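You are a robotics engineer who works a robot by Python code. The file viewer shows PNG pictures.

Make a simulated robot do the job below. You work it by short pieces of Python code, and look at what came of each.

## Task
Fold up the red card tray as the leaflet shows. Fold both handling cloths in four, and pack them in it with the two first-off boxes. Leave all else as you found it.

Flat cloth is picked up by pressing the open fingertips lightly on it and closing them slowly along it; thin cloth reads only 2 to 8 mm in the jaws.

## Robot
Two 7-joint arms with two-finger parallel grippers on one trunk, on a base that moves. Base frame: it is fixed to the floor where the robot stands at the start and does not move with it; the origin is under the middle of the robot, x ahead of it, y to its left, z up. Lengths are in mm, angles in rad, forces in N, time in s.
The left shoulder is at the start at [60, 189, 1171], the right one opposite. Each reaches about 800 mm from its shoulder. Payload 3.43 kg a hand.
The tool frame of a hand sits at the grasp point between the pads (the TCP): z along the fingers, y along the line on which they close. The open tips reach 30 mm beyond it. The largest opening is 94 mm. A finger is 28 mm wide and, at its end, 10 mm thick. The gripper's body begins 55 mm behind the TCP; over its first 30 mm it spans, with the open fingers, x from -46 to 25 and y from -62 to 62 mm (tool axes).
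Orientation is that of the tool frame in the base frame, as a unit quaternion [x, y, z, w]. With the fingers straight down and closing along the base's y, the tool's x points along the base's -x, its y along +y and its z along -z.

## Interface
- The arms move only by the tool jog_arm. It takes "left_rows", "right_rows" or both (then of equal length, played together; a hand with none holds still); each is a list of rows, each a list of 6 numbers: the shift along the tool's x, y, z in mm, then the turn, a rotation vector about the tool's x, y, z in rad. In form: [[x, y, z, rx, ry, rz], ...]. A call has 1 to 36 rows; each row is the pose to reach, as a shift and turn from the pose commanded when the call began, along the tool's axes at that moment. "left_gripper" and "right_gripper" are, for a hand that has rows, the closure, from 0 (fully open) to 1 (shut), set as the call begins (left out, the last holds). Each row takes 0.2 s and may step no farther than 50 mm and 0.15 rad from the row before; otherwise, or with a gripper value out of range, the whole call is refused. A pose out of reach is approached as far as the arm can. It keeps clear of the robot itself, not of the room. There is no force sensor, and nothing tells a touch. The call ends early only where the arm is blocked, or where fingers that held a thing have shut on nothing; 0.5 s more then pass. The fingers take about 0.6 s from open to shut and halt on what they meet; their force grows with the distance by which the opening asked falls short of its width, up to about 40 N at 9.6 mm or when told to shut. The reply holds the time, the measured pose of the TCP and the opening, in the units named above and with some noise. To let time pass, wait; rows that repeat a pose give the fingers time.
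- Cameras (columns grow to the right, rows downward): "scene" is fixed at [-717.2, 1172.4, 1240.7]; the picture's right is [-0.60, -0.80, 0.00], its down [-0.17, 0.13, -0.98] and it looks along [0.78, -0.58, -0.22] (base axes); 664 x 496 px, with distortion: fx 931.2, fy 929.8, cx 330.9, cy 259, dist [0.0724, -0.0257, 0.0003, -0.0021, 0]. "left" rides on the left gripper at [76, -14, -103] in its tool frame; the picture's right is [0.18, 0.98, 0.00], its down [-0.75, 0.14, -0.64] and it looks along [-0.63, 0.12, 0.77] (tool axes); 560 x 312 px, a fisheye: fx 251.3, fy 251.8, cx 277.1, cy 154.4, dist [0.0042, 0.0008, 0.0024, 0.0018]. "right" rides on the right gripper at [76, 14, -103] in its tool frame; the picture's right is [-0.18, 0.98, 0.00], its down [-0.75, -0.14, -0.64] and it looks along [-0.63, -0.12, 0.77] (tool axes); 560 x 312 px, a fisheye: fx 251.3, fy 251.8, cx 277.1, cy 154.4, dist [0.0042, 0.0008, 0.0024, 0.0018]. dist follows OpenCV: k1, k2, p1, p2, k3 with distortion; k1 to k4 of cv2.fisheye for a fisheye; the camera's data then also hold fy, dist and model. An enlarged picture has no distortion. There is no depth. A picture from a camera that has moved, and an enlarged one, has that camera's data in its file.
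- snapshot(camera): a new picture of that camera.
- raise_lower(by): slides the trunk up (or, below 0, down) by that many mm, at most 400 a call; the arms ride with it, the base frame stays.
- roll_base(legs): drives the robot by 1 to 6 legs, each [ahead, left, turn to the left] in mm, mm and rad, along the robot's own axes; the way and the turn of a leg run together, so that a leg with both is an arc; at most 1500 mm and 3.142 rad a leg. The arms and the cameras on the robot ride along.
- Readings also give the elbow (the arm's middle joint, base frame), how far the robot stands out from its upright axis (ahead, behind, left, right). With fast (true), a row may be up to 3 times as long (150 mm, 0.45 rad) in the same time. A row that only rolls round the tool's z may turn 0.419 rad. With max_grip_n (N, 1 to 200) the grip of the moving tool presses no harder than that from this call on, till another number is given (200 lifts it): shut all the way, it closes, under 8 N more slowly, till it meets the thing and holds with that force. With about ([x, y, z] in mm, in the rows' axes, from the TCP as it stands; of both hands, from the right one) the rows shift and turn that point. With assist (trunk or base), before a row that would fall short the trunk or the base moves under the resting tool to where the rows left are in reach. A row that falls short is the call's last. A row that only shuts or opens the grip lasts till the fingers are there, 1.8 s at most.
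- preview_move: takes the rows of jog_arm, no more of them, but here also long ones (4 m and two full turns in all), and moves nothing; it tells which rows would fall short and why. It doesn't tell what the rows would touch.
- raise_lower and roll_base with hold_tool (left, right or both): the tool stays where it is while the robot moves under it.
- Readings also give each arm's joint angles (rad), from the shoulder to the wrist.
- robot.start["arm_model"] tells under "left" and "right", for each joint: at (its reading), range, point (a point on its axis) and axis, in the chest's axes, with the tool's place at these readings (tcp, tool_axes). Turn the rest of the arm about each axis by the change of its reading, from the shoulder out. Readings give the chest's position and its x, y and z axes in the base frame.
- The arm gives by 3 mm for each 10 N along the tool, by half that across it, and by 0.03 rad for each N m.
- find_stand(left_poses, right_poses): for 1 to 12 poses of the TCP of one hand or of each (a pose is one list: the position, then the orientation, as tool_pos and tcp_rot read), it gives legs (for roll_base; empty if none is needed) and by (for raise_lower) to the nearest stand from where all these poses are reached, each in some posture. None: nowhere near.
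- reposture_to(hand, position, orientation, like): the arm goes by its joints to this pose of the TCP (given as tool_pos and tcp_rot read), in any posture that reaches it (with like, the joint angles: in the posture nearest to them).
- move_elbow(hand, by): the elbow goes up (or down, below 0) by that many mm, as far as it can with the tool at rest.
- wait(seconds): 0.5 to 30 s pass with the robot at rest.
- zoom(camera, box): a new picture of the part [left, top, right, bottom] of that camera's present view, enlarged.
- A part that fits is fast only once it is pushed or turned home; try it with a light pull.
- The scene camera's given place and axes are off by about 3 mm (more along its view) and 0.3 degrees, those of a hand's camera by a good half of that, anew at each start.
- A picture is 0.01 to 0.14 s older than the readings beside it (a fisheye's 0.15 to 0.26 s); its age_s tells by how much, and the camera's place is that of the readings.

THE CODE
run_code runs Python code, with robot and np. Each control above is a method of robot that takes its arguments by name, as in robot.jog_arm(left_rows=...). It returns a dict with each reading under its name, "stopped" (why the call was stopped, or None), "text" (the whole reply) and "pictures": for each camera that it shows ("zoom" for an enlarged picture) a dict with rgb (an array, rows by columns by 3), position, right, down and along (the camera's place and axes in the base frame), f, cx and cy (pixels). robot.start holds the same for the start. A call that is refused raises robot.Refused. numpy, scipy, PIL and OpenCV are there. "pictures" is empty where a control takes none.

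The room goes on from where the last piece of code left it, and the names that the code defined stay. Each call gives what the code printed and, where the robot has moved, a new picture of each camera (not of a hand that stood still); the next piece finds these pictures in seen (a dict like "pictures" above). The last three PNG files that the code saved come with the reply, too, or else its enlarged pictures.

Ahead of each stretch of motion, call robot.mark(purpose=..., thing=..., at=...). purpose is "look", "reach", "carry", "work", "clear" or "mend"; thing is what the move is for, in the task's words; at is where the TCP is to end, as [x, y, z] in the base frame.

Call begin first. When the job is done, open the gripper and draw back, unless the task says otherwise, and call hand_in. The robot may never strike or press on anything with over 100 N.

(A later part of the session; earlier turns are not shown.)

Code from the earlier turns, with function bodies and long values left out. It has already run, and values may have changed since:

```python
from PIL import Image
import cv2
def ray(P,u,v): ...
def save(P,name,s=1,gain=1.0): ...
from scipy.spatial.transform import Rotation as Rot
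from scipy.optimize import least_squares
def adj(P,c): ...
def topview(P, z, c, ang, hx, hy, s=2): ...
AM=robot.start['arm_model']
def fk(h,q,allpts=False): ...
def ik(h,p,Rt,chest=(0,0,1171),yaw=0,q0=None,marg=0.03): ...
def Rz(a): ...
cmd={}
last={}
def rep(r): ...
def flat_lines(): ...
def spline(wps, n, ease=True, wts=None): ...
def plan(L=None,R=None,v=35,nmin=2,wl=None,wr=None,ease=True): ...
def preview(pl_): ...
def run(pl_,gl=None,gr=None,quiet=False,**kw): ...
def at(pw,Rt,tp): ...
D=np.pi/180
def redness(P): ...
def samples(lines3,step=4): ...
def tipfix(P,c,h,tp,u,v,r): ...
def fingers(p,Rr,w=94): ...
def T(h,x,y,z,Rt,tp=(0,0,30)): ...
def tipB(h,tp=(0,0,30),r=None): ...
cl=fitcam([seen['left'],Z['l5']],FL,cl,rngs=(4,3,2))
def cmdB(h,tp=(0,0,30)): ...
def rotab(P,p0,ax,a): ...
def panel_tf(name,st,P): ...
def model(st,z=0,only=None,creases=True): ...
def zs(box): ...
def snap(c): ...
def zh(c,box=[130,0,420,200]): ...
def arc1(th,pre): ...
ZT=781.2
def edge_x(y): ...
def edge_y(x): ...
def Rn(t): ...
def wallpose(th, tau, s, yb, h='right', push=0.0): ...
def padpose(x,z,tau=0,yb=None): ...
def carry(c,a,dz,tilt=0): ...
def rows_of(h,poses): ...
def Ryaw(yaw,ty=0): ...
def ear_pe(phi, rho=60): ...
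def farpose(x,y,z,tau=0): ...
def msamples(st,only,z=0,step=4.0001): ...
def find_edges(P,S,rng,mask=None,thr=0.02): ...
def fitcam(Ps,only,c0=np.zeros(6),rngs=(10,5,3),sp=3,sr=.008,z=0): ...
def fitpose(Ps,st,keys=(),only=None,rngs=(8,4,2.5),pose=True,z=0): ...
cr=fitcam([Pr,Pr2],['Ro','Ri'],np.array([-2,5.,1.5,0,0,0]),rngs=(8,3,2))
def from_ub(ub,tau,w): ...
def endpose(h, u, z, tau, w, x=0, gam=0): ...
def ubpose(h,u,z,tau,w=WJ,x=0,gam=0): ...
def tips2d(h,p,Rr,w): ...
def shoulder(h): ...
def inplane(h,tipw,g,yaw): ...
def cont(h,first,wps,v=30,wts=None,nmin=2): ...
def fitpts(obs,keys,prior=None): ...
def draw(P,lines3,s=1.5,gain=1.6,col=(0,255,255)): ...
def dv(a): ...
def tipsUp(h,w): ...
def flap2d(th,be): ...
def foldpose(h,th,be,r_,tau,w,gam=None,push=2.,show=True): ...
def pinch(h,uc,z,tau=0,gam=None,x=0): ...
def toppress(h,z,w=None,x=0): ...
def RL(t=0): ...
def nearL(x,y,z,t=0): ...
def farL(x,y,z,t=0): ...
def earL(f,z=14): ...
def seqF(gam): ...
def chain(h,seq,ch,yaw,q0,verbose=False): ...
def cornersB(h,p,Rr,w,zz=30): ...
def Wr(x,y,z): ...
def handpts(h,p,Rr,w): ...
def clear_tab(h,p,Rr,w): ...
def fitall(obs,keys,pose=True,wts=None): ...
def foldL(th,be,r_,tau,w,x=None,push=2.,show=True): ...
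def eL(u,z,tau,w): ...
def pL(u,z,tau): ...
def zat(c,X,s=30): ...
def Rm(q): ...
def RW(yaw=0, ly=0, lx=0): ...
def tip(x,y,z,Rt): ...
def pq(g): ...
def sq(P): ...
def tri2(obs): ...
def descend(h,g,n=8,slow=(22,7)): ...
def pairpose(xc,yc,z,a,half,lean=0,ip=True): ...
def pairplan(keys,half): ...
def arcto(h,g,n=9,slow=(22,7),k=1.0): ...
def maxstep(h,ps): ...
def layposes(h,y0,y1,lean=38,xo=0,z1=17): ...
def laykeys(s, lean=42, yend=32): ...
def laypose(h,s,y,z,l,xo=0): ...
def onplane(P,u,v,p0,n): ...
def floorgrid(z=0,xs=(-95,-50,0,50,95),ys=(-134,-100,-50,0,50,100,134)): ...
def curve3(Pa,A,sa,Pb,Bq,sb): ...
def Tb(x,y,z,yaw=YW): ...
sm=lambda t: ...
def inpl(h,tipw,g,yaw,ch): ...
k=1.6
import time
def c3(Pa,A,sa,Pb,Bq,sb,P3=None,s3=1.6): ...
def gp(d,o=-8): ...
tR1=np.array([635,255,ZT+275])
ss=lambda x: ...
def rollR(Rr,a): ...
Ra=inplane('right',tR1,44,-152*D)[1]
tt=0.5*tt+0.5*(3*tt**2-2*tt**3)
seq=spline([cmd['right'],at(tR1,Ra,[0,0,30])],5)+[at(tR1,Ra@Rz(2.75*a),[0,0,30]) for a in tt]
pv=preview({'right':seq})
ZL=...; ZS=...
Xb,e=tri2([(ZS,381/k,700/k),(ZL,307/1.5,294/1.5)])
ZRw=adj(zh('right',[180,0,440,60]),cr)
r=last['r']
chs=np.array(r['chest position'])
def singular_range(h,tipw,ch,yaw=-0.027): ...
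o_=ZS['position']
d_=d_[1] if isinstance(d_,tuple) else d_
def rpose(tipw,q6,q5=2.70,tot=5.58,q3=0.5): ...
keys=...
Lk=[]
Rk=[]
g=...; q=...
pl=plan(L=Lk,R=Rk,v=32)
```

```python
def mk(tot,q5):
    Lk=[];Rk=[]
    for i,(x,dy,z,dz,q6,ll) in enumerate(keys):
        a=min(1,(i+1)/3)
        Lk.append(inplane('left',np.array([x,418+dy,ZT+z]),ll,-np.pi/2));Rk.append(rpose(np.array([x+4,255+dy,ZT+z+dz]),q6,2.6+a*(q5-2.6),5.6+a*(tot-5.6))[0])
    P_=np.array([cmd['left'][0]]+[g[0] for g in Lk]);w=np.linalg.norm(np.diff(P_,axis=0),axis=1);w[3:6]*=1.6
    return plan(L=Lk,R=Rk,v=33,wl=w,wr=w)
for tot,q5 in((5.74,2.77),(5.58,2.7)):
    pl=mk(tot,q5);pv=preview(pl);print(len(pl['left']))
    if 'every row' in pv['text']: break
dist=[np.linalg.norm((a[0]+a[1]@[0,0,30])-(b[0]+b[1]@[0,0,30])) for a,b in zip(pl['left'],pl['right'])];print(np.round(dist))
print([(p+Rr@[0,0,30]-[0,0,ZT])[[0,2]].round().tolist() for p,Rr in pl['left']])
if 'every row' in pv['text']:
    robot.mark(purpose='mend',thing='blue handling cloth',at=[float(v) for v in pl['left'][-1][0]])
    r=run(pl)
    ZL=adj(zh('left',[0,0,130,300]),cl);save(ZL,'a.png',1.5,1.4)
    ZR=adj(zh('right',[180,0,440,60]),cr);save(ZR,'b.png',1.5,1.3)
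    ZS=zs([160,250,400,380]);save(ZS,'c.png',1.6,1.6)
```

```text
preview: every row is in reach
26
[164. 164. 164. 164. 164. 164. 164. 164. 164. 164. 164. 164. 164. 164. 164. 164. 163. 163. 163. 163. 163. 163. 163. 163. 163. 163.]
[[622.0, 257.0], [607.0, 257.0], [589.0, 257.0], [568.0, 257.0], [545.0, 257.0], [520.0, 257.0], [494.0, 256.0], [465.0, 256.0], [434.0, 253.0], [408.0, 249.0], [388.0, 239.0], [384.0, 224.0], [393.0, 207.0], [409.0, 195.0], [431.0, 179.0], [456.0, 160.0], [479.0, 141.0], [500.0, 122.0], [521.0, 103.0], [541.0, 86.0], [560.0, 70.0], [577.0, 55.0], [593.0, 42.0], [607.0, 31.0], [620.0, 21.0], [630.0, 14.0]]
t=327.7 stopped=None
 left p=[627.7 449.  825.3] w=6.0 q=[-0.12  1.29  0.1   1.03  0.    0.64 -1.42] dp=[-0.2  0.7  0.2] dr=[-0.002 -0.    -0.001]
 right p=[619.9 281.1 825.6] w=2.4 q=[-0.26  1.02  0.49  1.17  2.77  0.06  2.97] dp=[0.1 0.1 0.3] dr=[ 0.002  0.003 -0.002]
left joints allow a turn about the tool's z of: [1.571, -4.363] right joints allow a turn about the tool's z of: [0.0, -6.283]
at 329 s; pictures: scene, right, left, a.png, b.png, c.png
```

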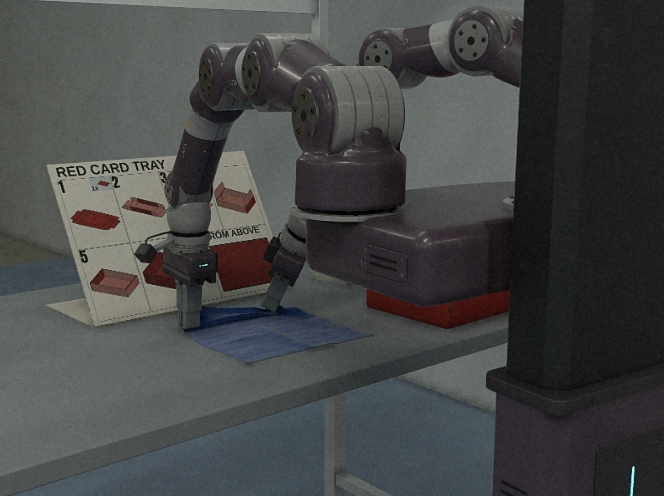

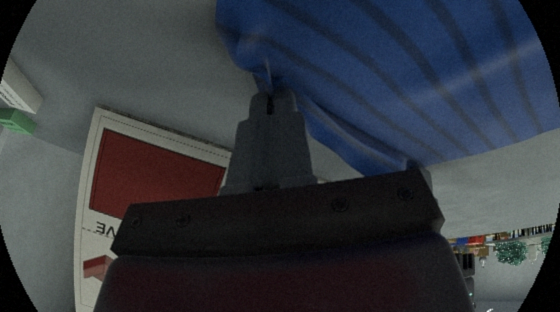

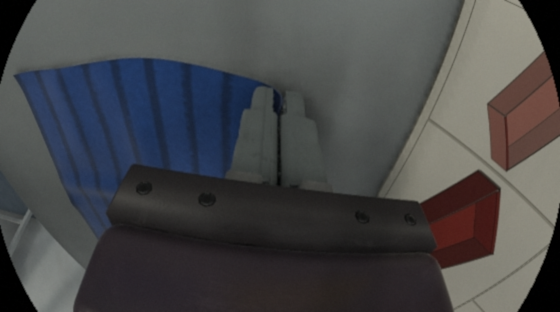

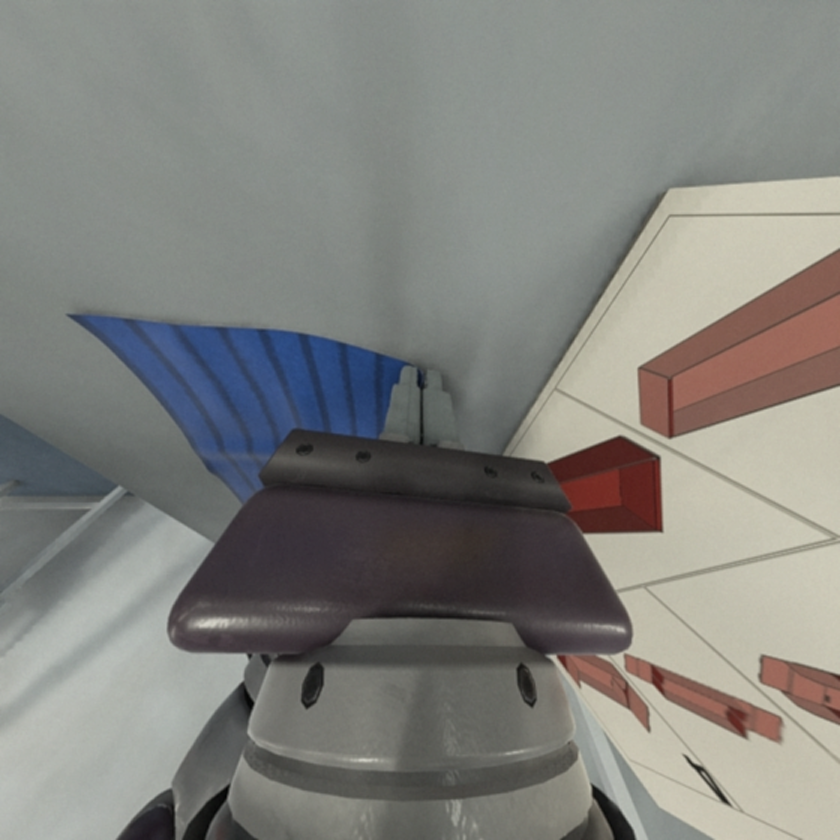

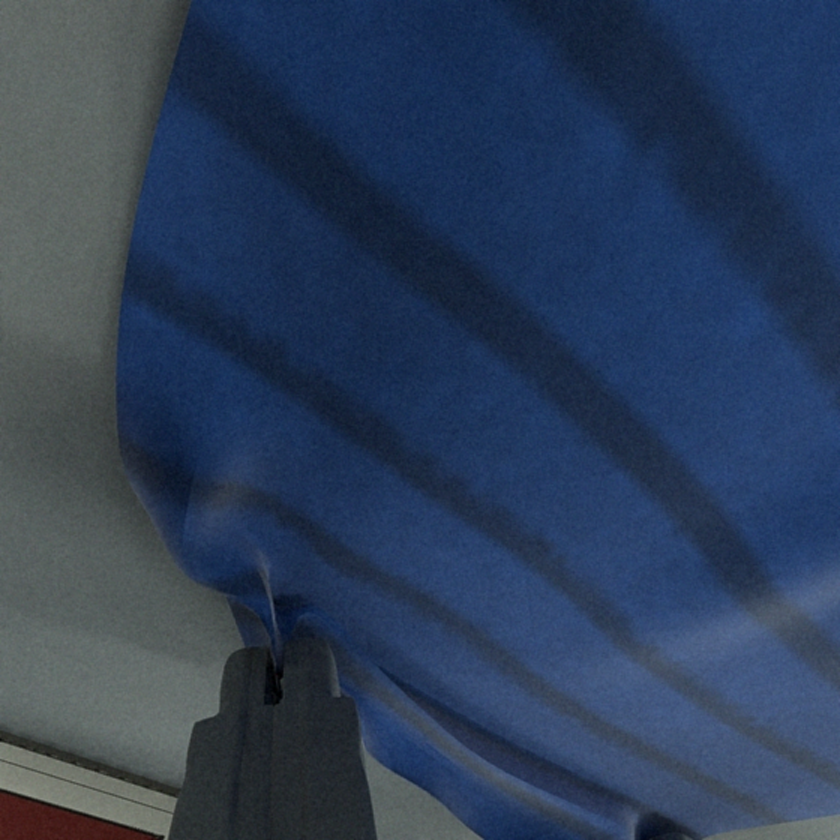

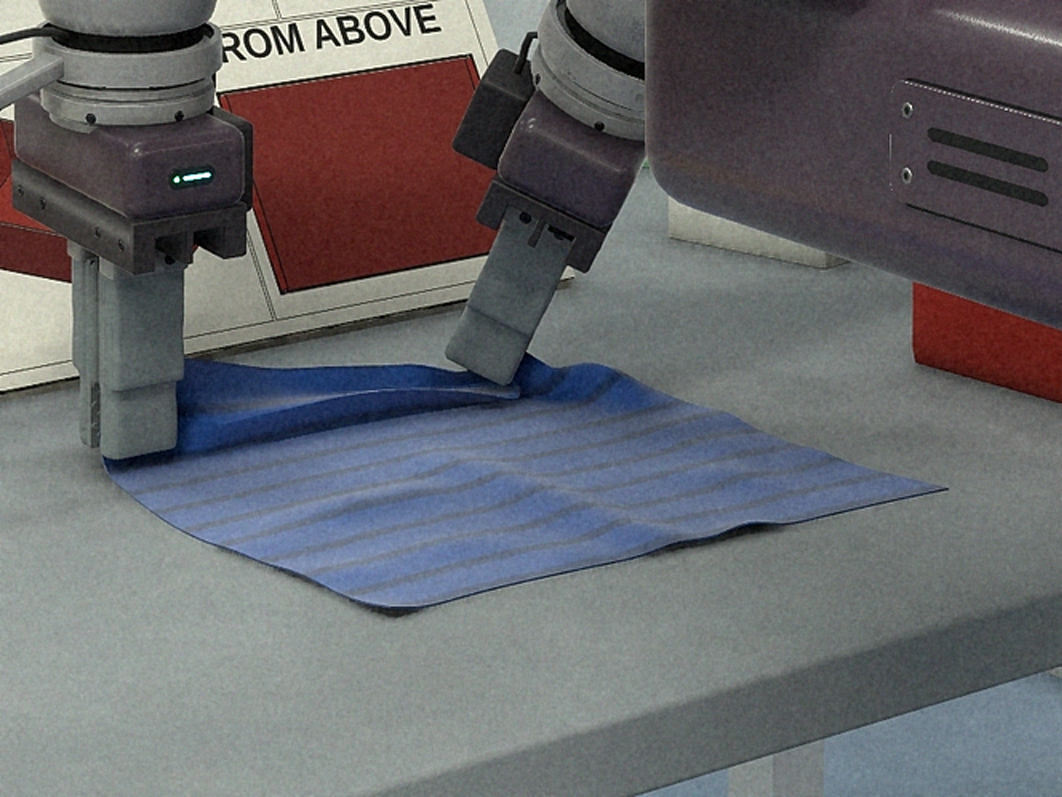

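```python
gL0=cmd['left'];gR0=cmd['right']
tl=gL0[0]+gL0[1]@[0,0,30];tr=gR0[0]+gR0[1]@[0,0,30]
Lk=[at(tl+[10,0,22],gL0[1],[0,0,30]),at(tl+[4,0,55],gL0[1],[0,0,30]),inplane('left',np.array([535,448,ZT+95]),0,-np.pi/2)]
Rk=[rpose(tr+[-2,-3,22],0.06,2.77,5.72)[0],rpose(tr+[-14,-8,55],0.06,2.77,5.7)[0],rpose(np.array([590,265,ZT+105]),0.06,2.7,5.55)[0]]
p2=plan(L=Lk,R=Rk,v=28,wl=[1,1.2,2.5],wr=[1,1.2,2.5])
pl={'left':[gL0]*2+p2['left'],'right':[gR0]*2+p2['right']};pv=preview(pl)
if 'every row' in pv['text']:
    robot.mark(purpose='clear',thing='blue handling cloth',at=[float(v) for v in pl['left'][-1][0]])
    r=run(pl,gl=1-34/94,gr=1-34/94)
    ZS=zs([160,270,400,380]);save(ZS,'c.png',1.6,1.6)
    tv=topview(ZS,ZT+2,[525,345],0,170,170,2.5);save(tv,'a.png',1,1.6)
```

```text
preview: every row is in reach
t=334.7 stopped=None
 left p=[535.2 448.3 906.3] w=34.0 q=[-0.15  0.83  0.25  1.52 -0.    0.54 -1.38] dp=[0.2 0.3 0.1] dr=[0.001 0.001 0.   ]
 right p=[576.8 261.6 912.8] w=34.4 q=[-0.24  0.69  0.49  1.54  2.64  0.06  2.91] dp=[0.3 0.3 0.1] dr=[0.003 0.002 0.   ]
left joints allow a turn about the tool's z of: [1.571, -4.363] right joints allow a turn about the tool's z of: [0.175, -6.283]
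at 335 s; pictures: scene, right, left, c.png, a.png
```

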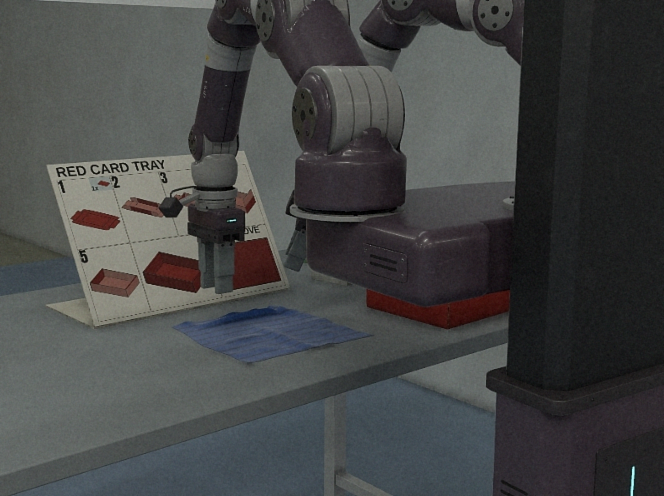

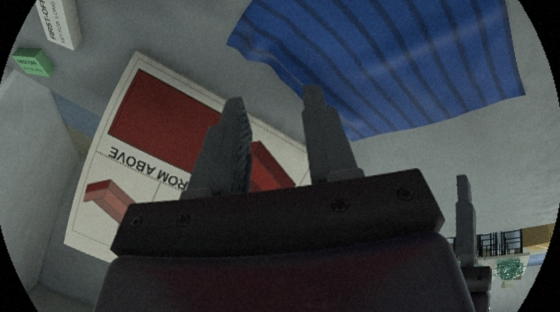

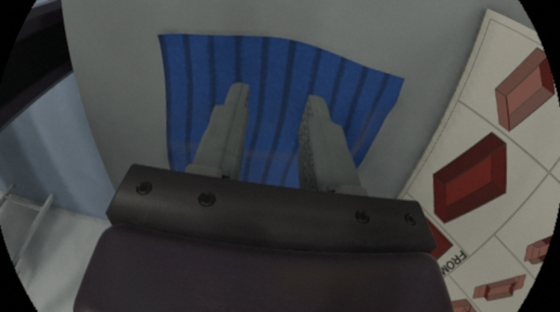

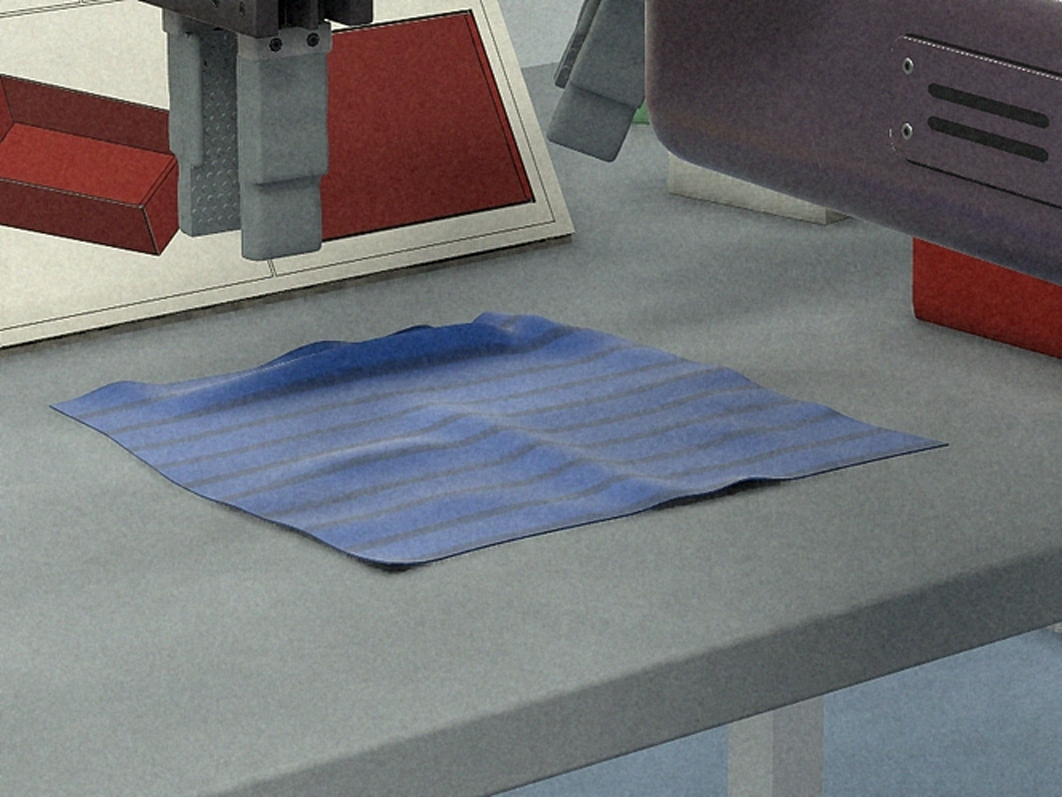

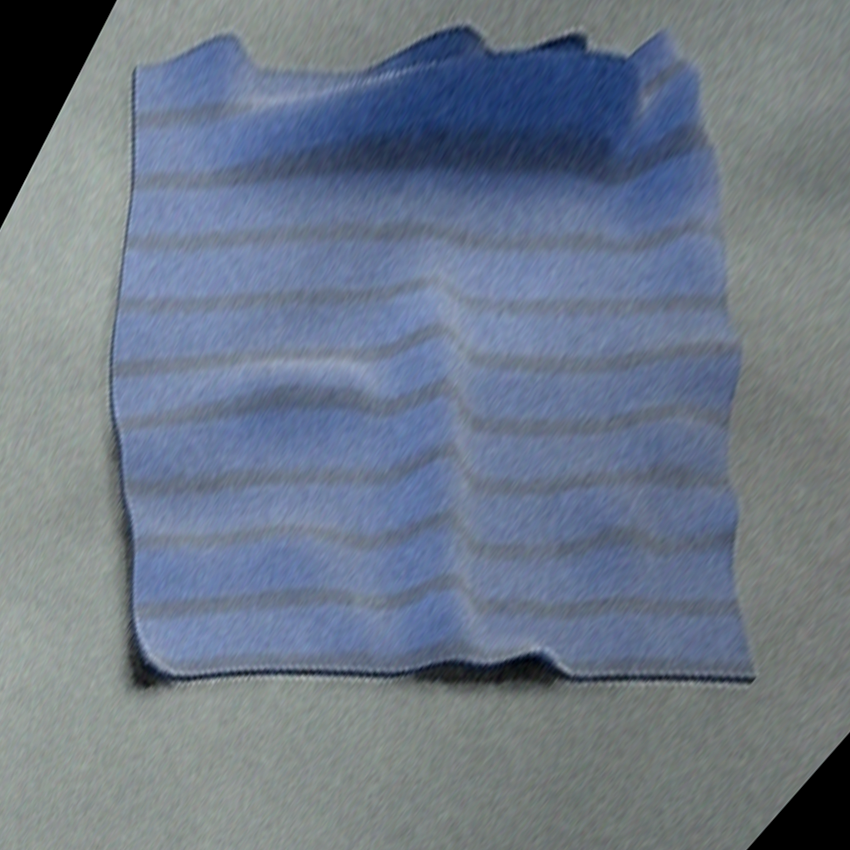

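```python
ZR=adj(zh('right',[200,0,560,100]),cr);ZL=adj(zh('left',[140,20,420,200]),cl)
def grid(tv,c,hx,hy,s):
    im=np.clip(tv*1.5,0,255).astype(np.uint8).copy()
    for x in range(int(c[0]-hx)//50*50+50,int(c[0]+hx),50):
        v=int((c[0]+hx-x)*s);cv2.line(im,(0,v),(12,v),(255,255,0),1);cv2.putText(im,str(x),(14,v+4),0,0.45,(255,255,0),1)
    for y in range(int(c[1]-hy)//50*50+50,int(c[1]+hy),50):
        u=int((c[1]+hy-y)*s);cv2.line(im,(u,0),(u,12),(255,255,0),1);cv2.putText(im,str(y),(u-12,26),0,0.45,(255,255,0),1)
    return im
Image.fromarray(grid(topview(ZR,ZT+2,[540,340],0,170,170,2.5),[540,340],170,170,2.5)).save('a.png')
Image.fromarray(grid(topview(ZL,ZT+2,[540,340],0,170,170,2.5),[540,340],170,170,2.5)).save('b.png')
save(ZR,'c.png',1.6,1.5)
```

```text
at 335 s; pictures: a.png, b.png, c.png
```

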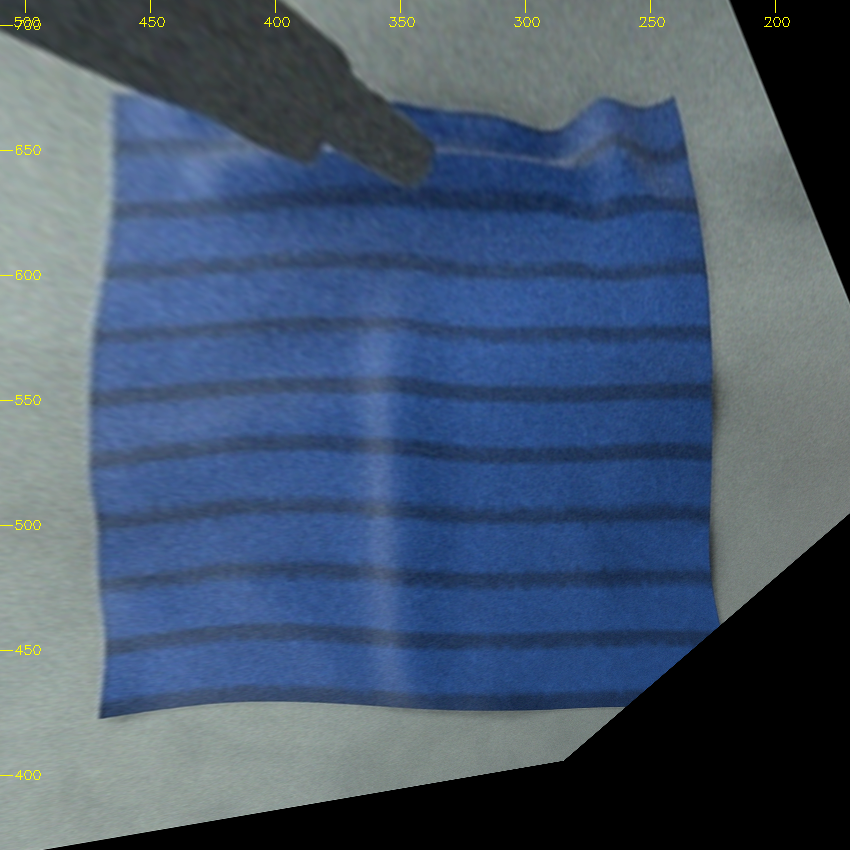

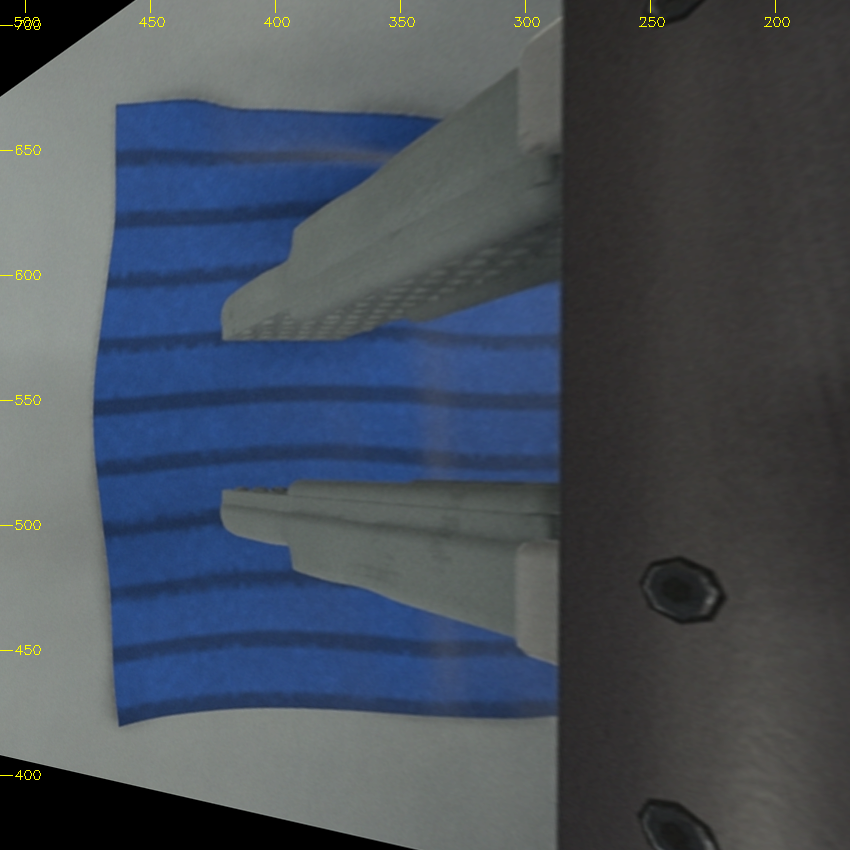

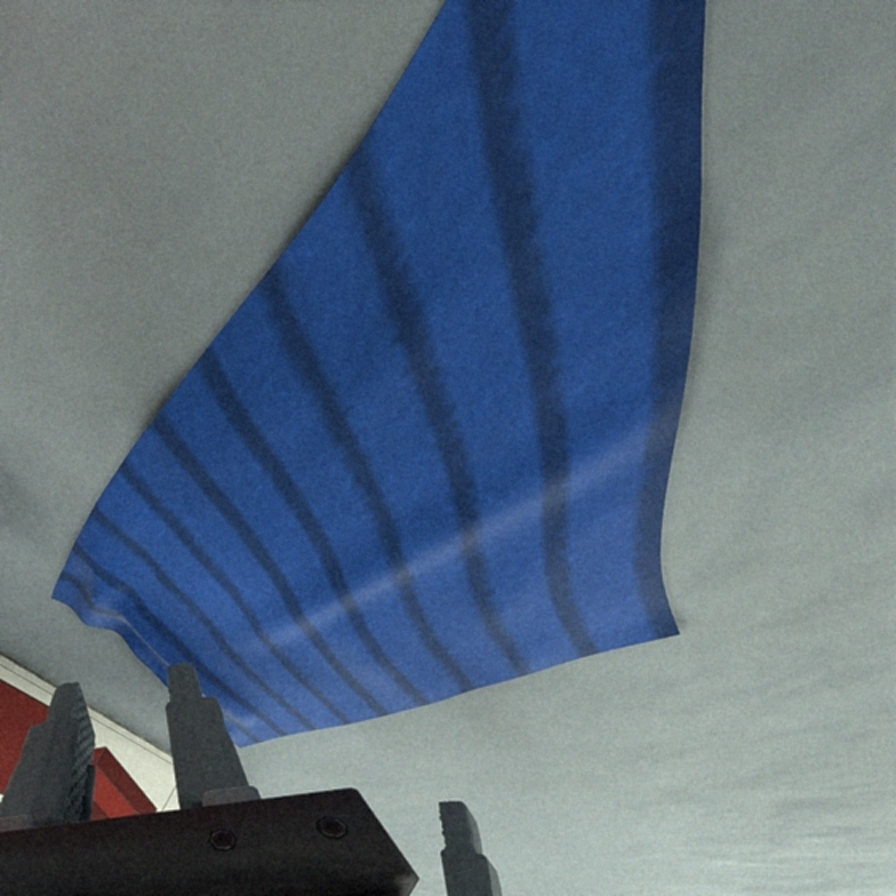

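```python
g=inplane('right',np.array([549,248.5,ZT+90]),0,-np.pi/2)
q,e=ik('right',g[0],g[1],chest=chs,yaw=-0.027,q0=np.array([-0.2,0.8,0.3,1.5,0,0.55,1.75]));print(q.round(2),e)
robot.mark(purpose='reach',thing='blue handling cloth',at=[549,248.5,811.])
r=robot.reposture_to(hand='right',position=[float(v) for v in g[0]],orientation=[float(v) for v in Rot.from_matrix(g[1]).as_quat()],like=[float(v) for v in q])
cmd['right']=g;rep(r)
ZR=adj(zh('right',[140,0,420,200]),cr);ZL=adj(zh('left',[140,20,420,200]),cl)
Image.fromarray(grid(topview(ZR,ZT+2,[540,340],0,170,170,2.5),[540,340],170,170,2.5)).save('a.png')
save(snap('right'),'b.png',2,1.4)
```

```text
[-0.24  0.91  0.25  1.36  0.    0.63  1.78] 0.00020431000831708454
t=337.8 stopped=None
 left p=[534.9 448.3 906.4] w=34.0 q=[-0.15  0.85  0.2   1.55 -0.    0.54 -1.38] dp=[-0.1  0.3  0.2] dr=[0.001 0.001 0.   ]
 right p=[549.  249.5 901.1] w=34.4 q=[-0.24  0.92  0.22  1.38 -0.    0.62  1.78] dp=[ 0.   1.  -0.1] dr=[0.    0.    0.003]
at 338 s; pictures: scene, right, a.png, b.png
```

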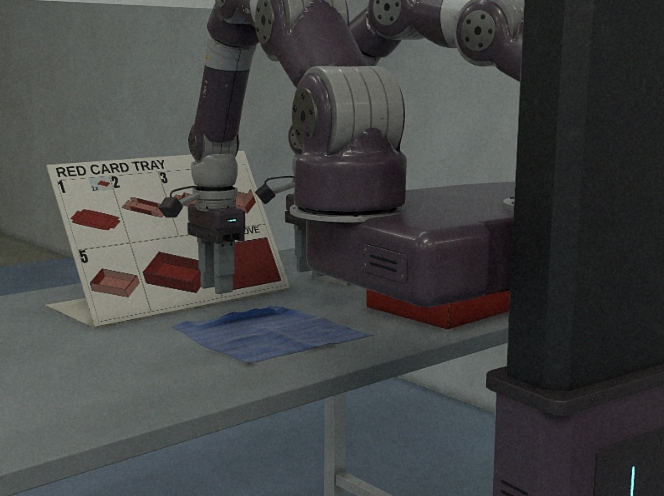

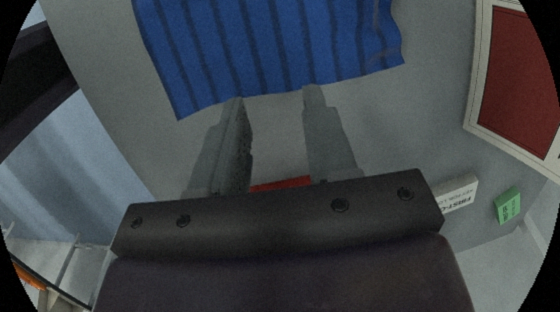

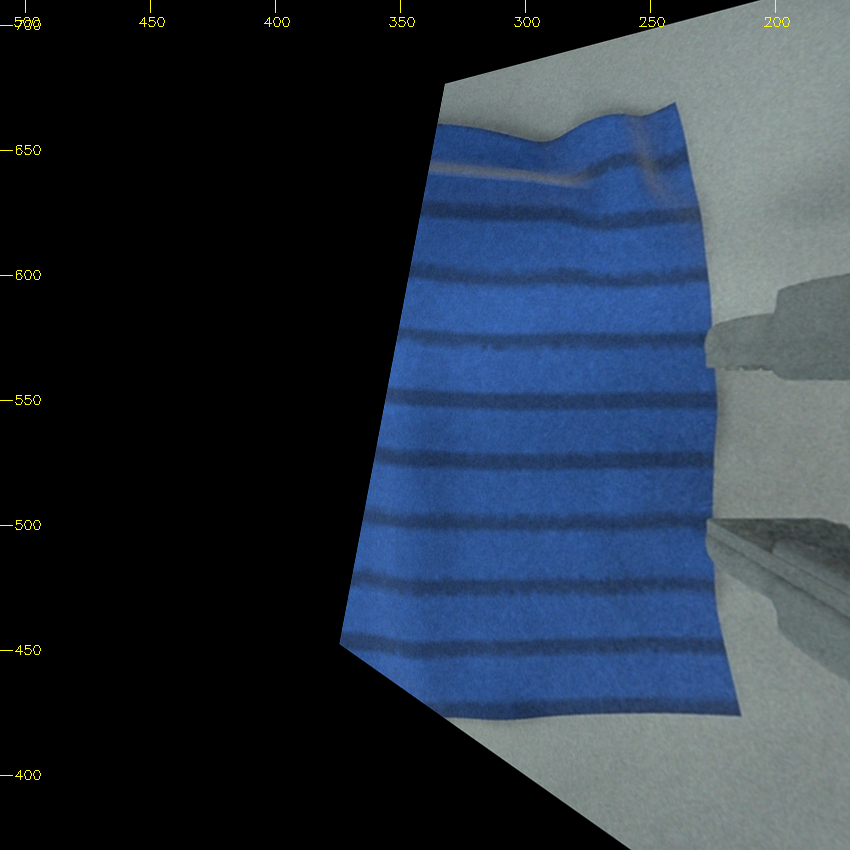

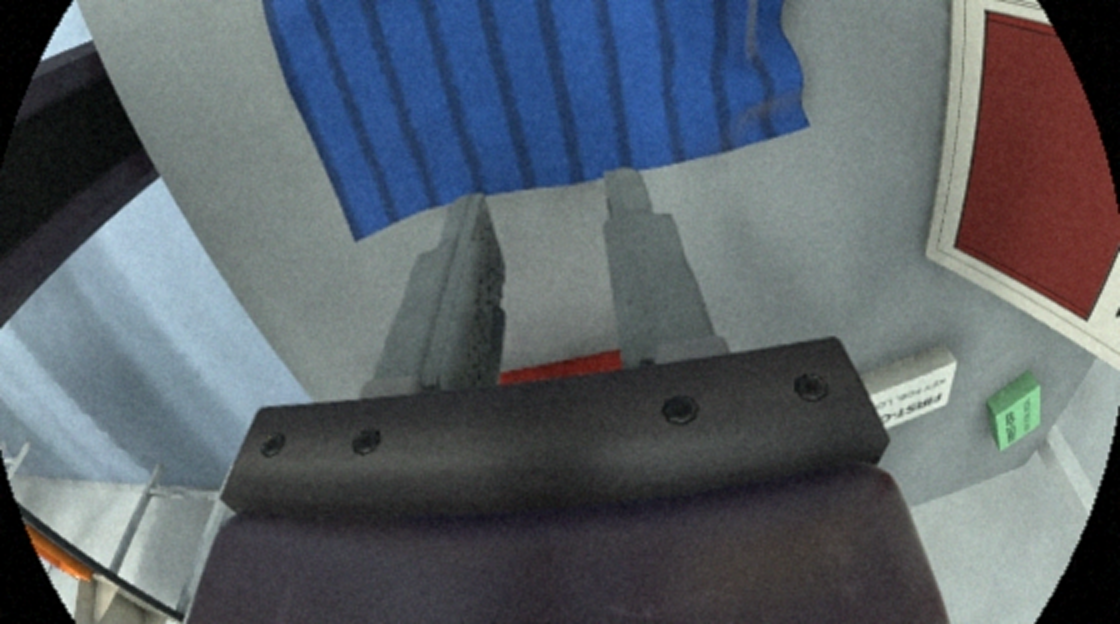

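```python
XB,YB,HB=546.5,348.,101.
def pp2(x,z,half=HB,lean=0,yc=None):
    yc=YB if yc is None else yc
    return {h:inplane(h,np.array([x,yc+s*half,ZT+z+(3.8 if h=='left' else 0)]),lean,-np.pi/2) for h,s in(('left',1),('right',-1))}
g=pp2(XB,-1.2)
pl={h:arcto(h,g[h],n=7,slow=(22,7)) for h in g};pv=preview(pl);print(g['left'][0],g['right'][0])
robot.mark(purpose='reach',thing='blue handling cloth',at=[float(v) for v in g['right'][0]])
r=run(pl,gl=1-54/94,gr=1-54/94)
save(zh('left',[170,30,390,200]),'a.png',1.3,1.4);save(zh('right',[170,30,390,200]),'b.png',1.3,1.4)
```

```text
preview: every row is in reach
[546.5 449.  813.8] [546.5 247.  810. ]
t=339.7 stopped=None
 left p=[546.5 448.9 816.5] w=54.0 q=[-0.15  1.11  0.22  1.36 -0.    0.46 -1.39] dp=[ 0.  -0.1  2.7] dr=[0.001 0.001 0.   ]
 right p=[547.  247.5 812.4] w=54.4 q=[-0.24  1.13  0.26  1.25 -0.    0.5   1.78] dp=[0.5 0.5 2.4] dr=[ 0.    -0.006  0.003]
left joints allow a turn about the tool's z of: [1.571, -4.363] right joints allow a turn about the tool's z of: [1.222, -4.712]
at 340 s; pictures: scene, right, left, a.png, b.png
```

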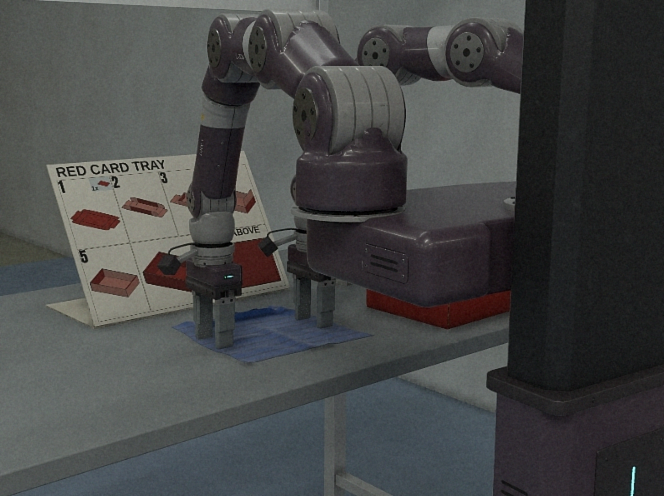

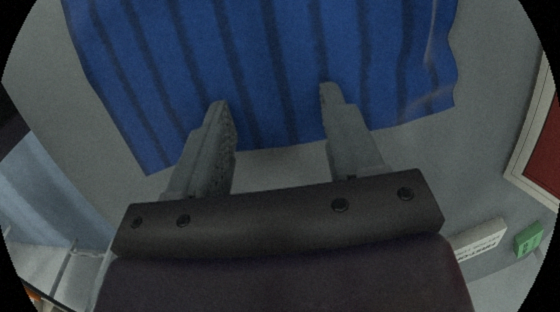

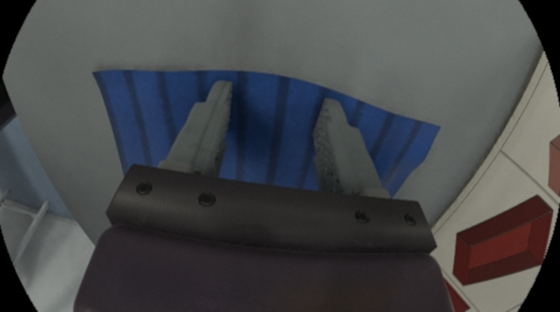

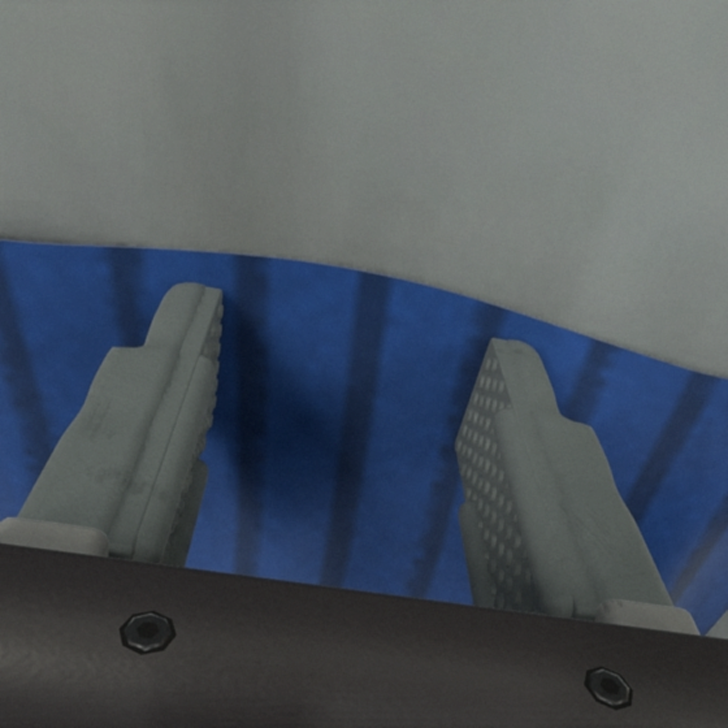

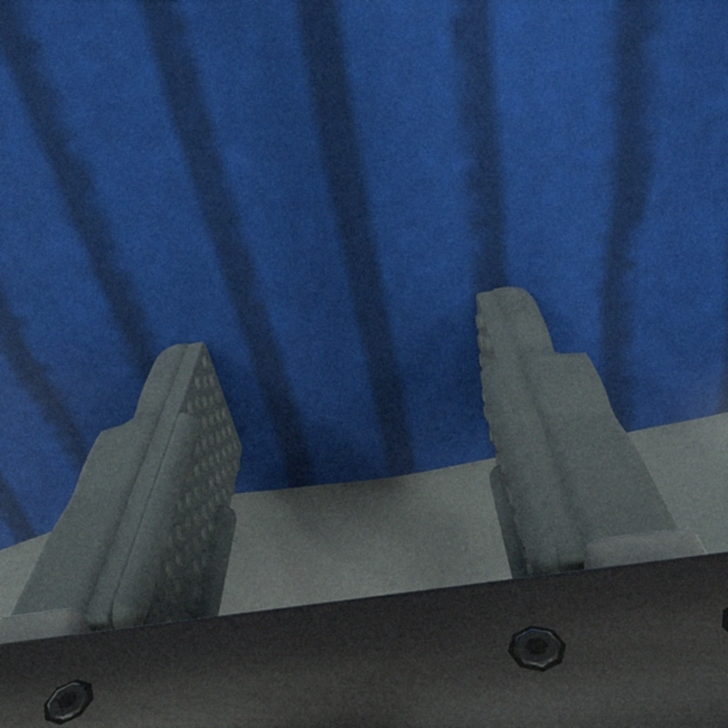

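```python
r=run({h:[cmd[h]]*19 for h in('left','right')},gl=1,gr=1,max_grip_n=7.5)
save(zh('left',[170,30,390,200]),'a.png',1.3,1.4);save(zh('right',[170,0,390,170]),'b.png',1.3,1.4)
ZS=zs([160,270,400,380]);save(ZS,'c.png',1.6,1.6)
```

```text
t=347.0 stopped=None
 left p=[546.9 449.  816.5] w=2.4 q=[-0.15  1.1   0.23  1.36 -0.01  0.44 -1.38] dp=[0.4 0.  2.7] dr=[ 0.004 -0.007  0.   ]
 right p=[547.1 247.8 812.3] w=2.0 q=[-0.24  1.13  0.26  1.25 -0.01  0.5   1.79] dp=[0.6 0.8 2.3] dr=[-0.003 -0.006  0.001]
left joints allow a turn about the tool's z of: [1.571, -4.363] right joints allow a turn about the tool's z of: [1.222, -4.712]
at 347 s; pictures: scene, right, left, a.png, b.png, c.png
```

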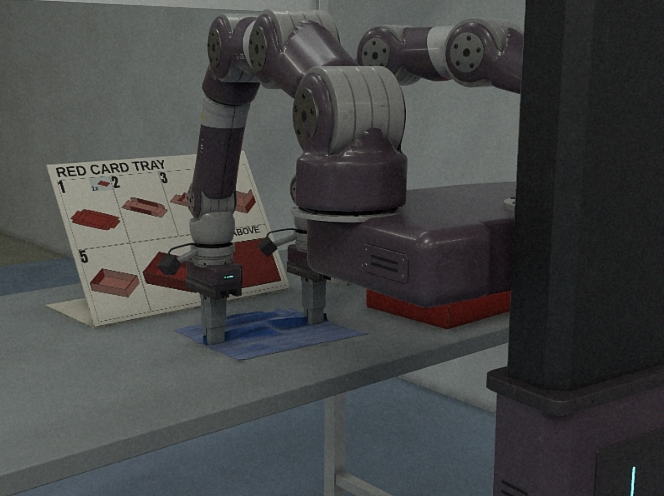

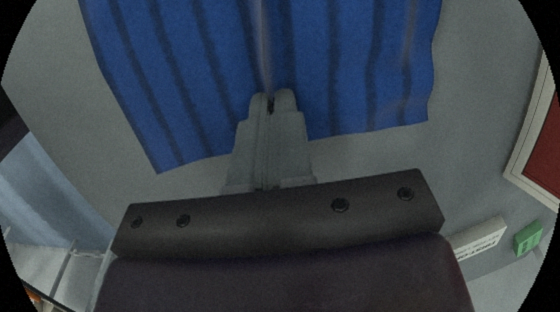

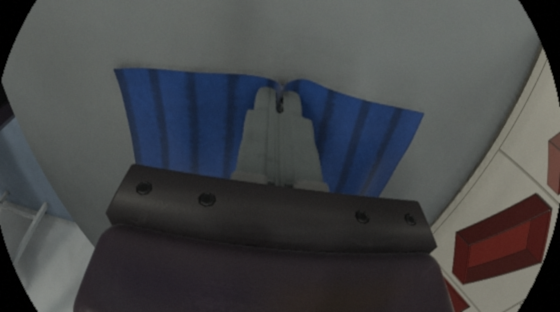

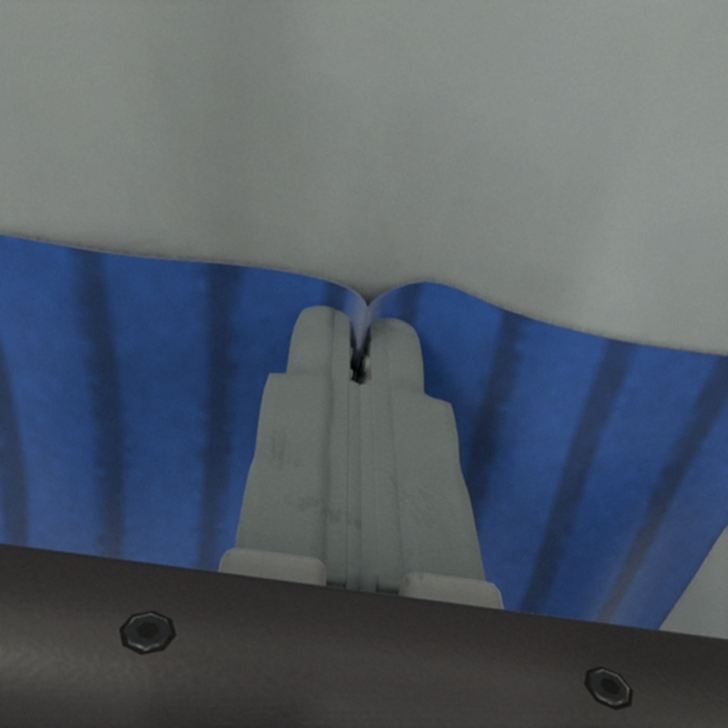

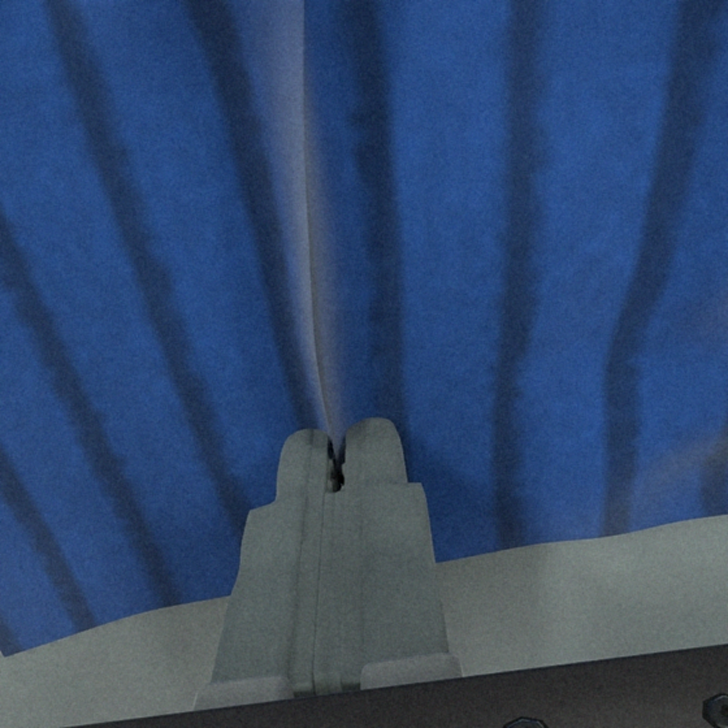

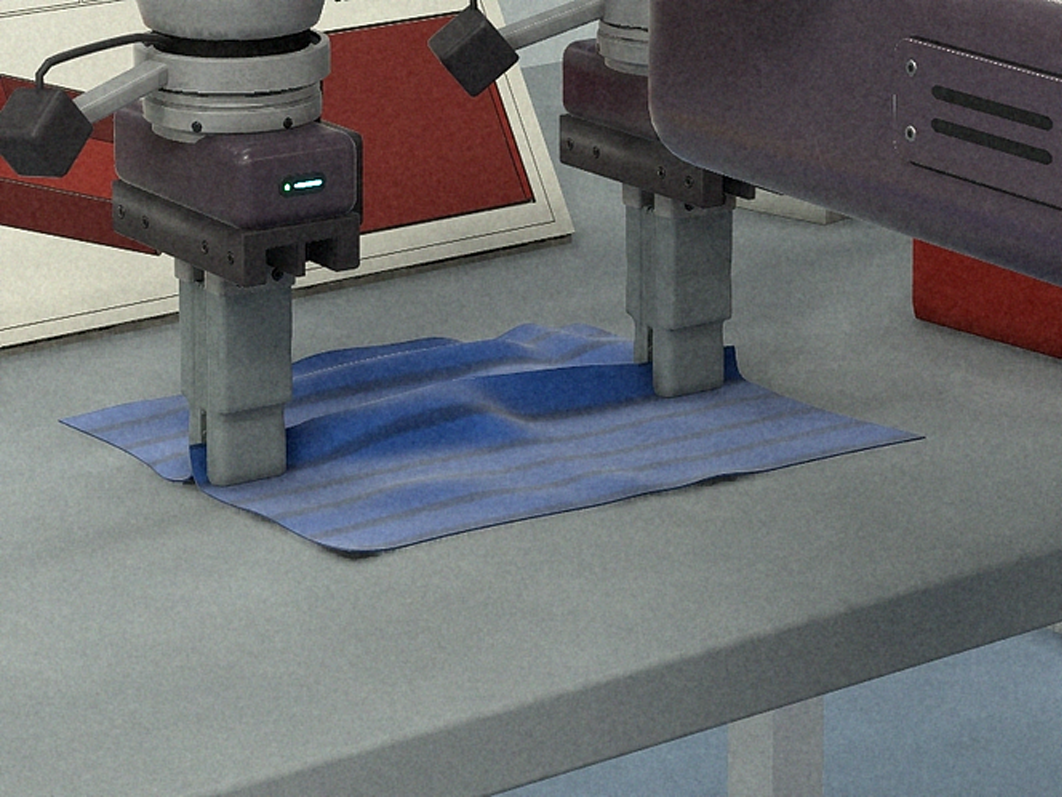

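```python
K=[pp2(XB,30,101.3),pp2(XB+2,80,101.7),pp2(XB+4,127,102,3)]
p2=plan(L=[k_['left'] for k_ in K],R=[k_['right'] for k_ in K],v=22);pv=preview(p2);print(len(p2['left']))
robot.mark(purpose='work',thing='blue handling cloth',at=[float(v) for v in p2['right'][-1][0]])
r=run(p2,gl=1,gr=1,max_grip_n=20)
time.sleep(0.6)
save(zh('left',[170,0,390,170]),'a.png',1.3,1.4);save(zh('right',[170,0,390,170]),'b.png',1.3,1.4)
ZS=zs([160,230,400,380]);save(ZS,'c.png',1.6,1.6)
```

```text
preview: every row is in reach
8
t=349.1 stopped=None
 left p=[549.2 450.2 941.9] w=2.0 q=[-0.14  0.77  0.2   1.56 -0.01  0.56 -1.39] dp=[ 0.2 -0.1 -0.1] dr=[0.005 0.002 0.   ]
 right p=[548.1 246.1 938. ] w=2.0 q=[-0.23  0.79  0.24  1.46  0.    0.6   1.77] dp=[-0.9  0.4 -0.2] dr=[ 0.002 -0.001  0.   ]
left joints allow a turn about the tool's z of: [1.571, -4.363] right joints allow a turn about the tool's z of: [1.222, -4.712]
at 350 s; pictures: scene, right, left, a.png, b.png, c.png
```

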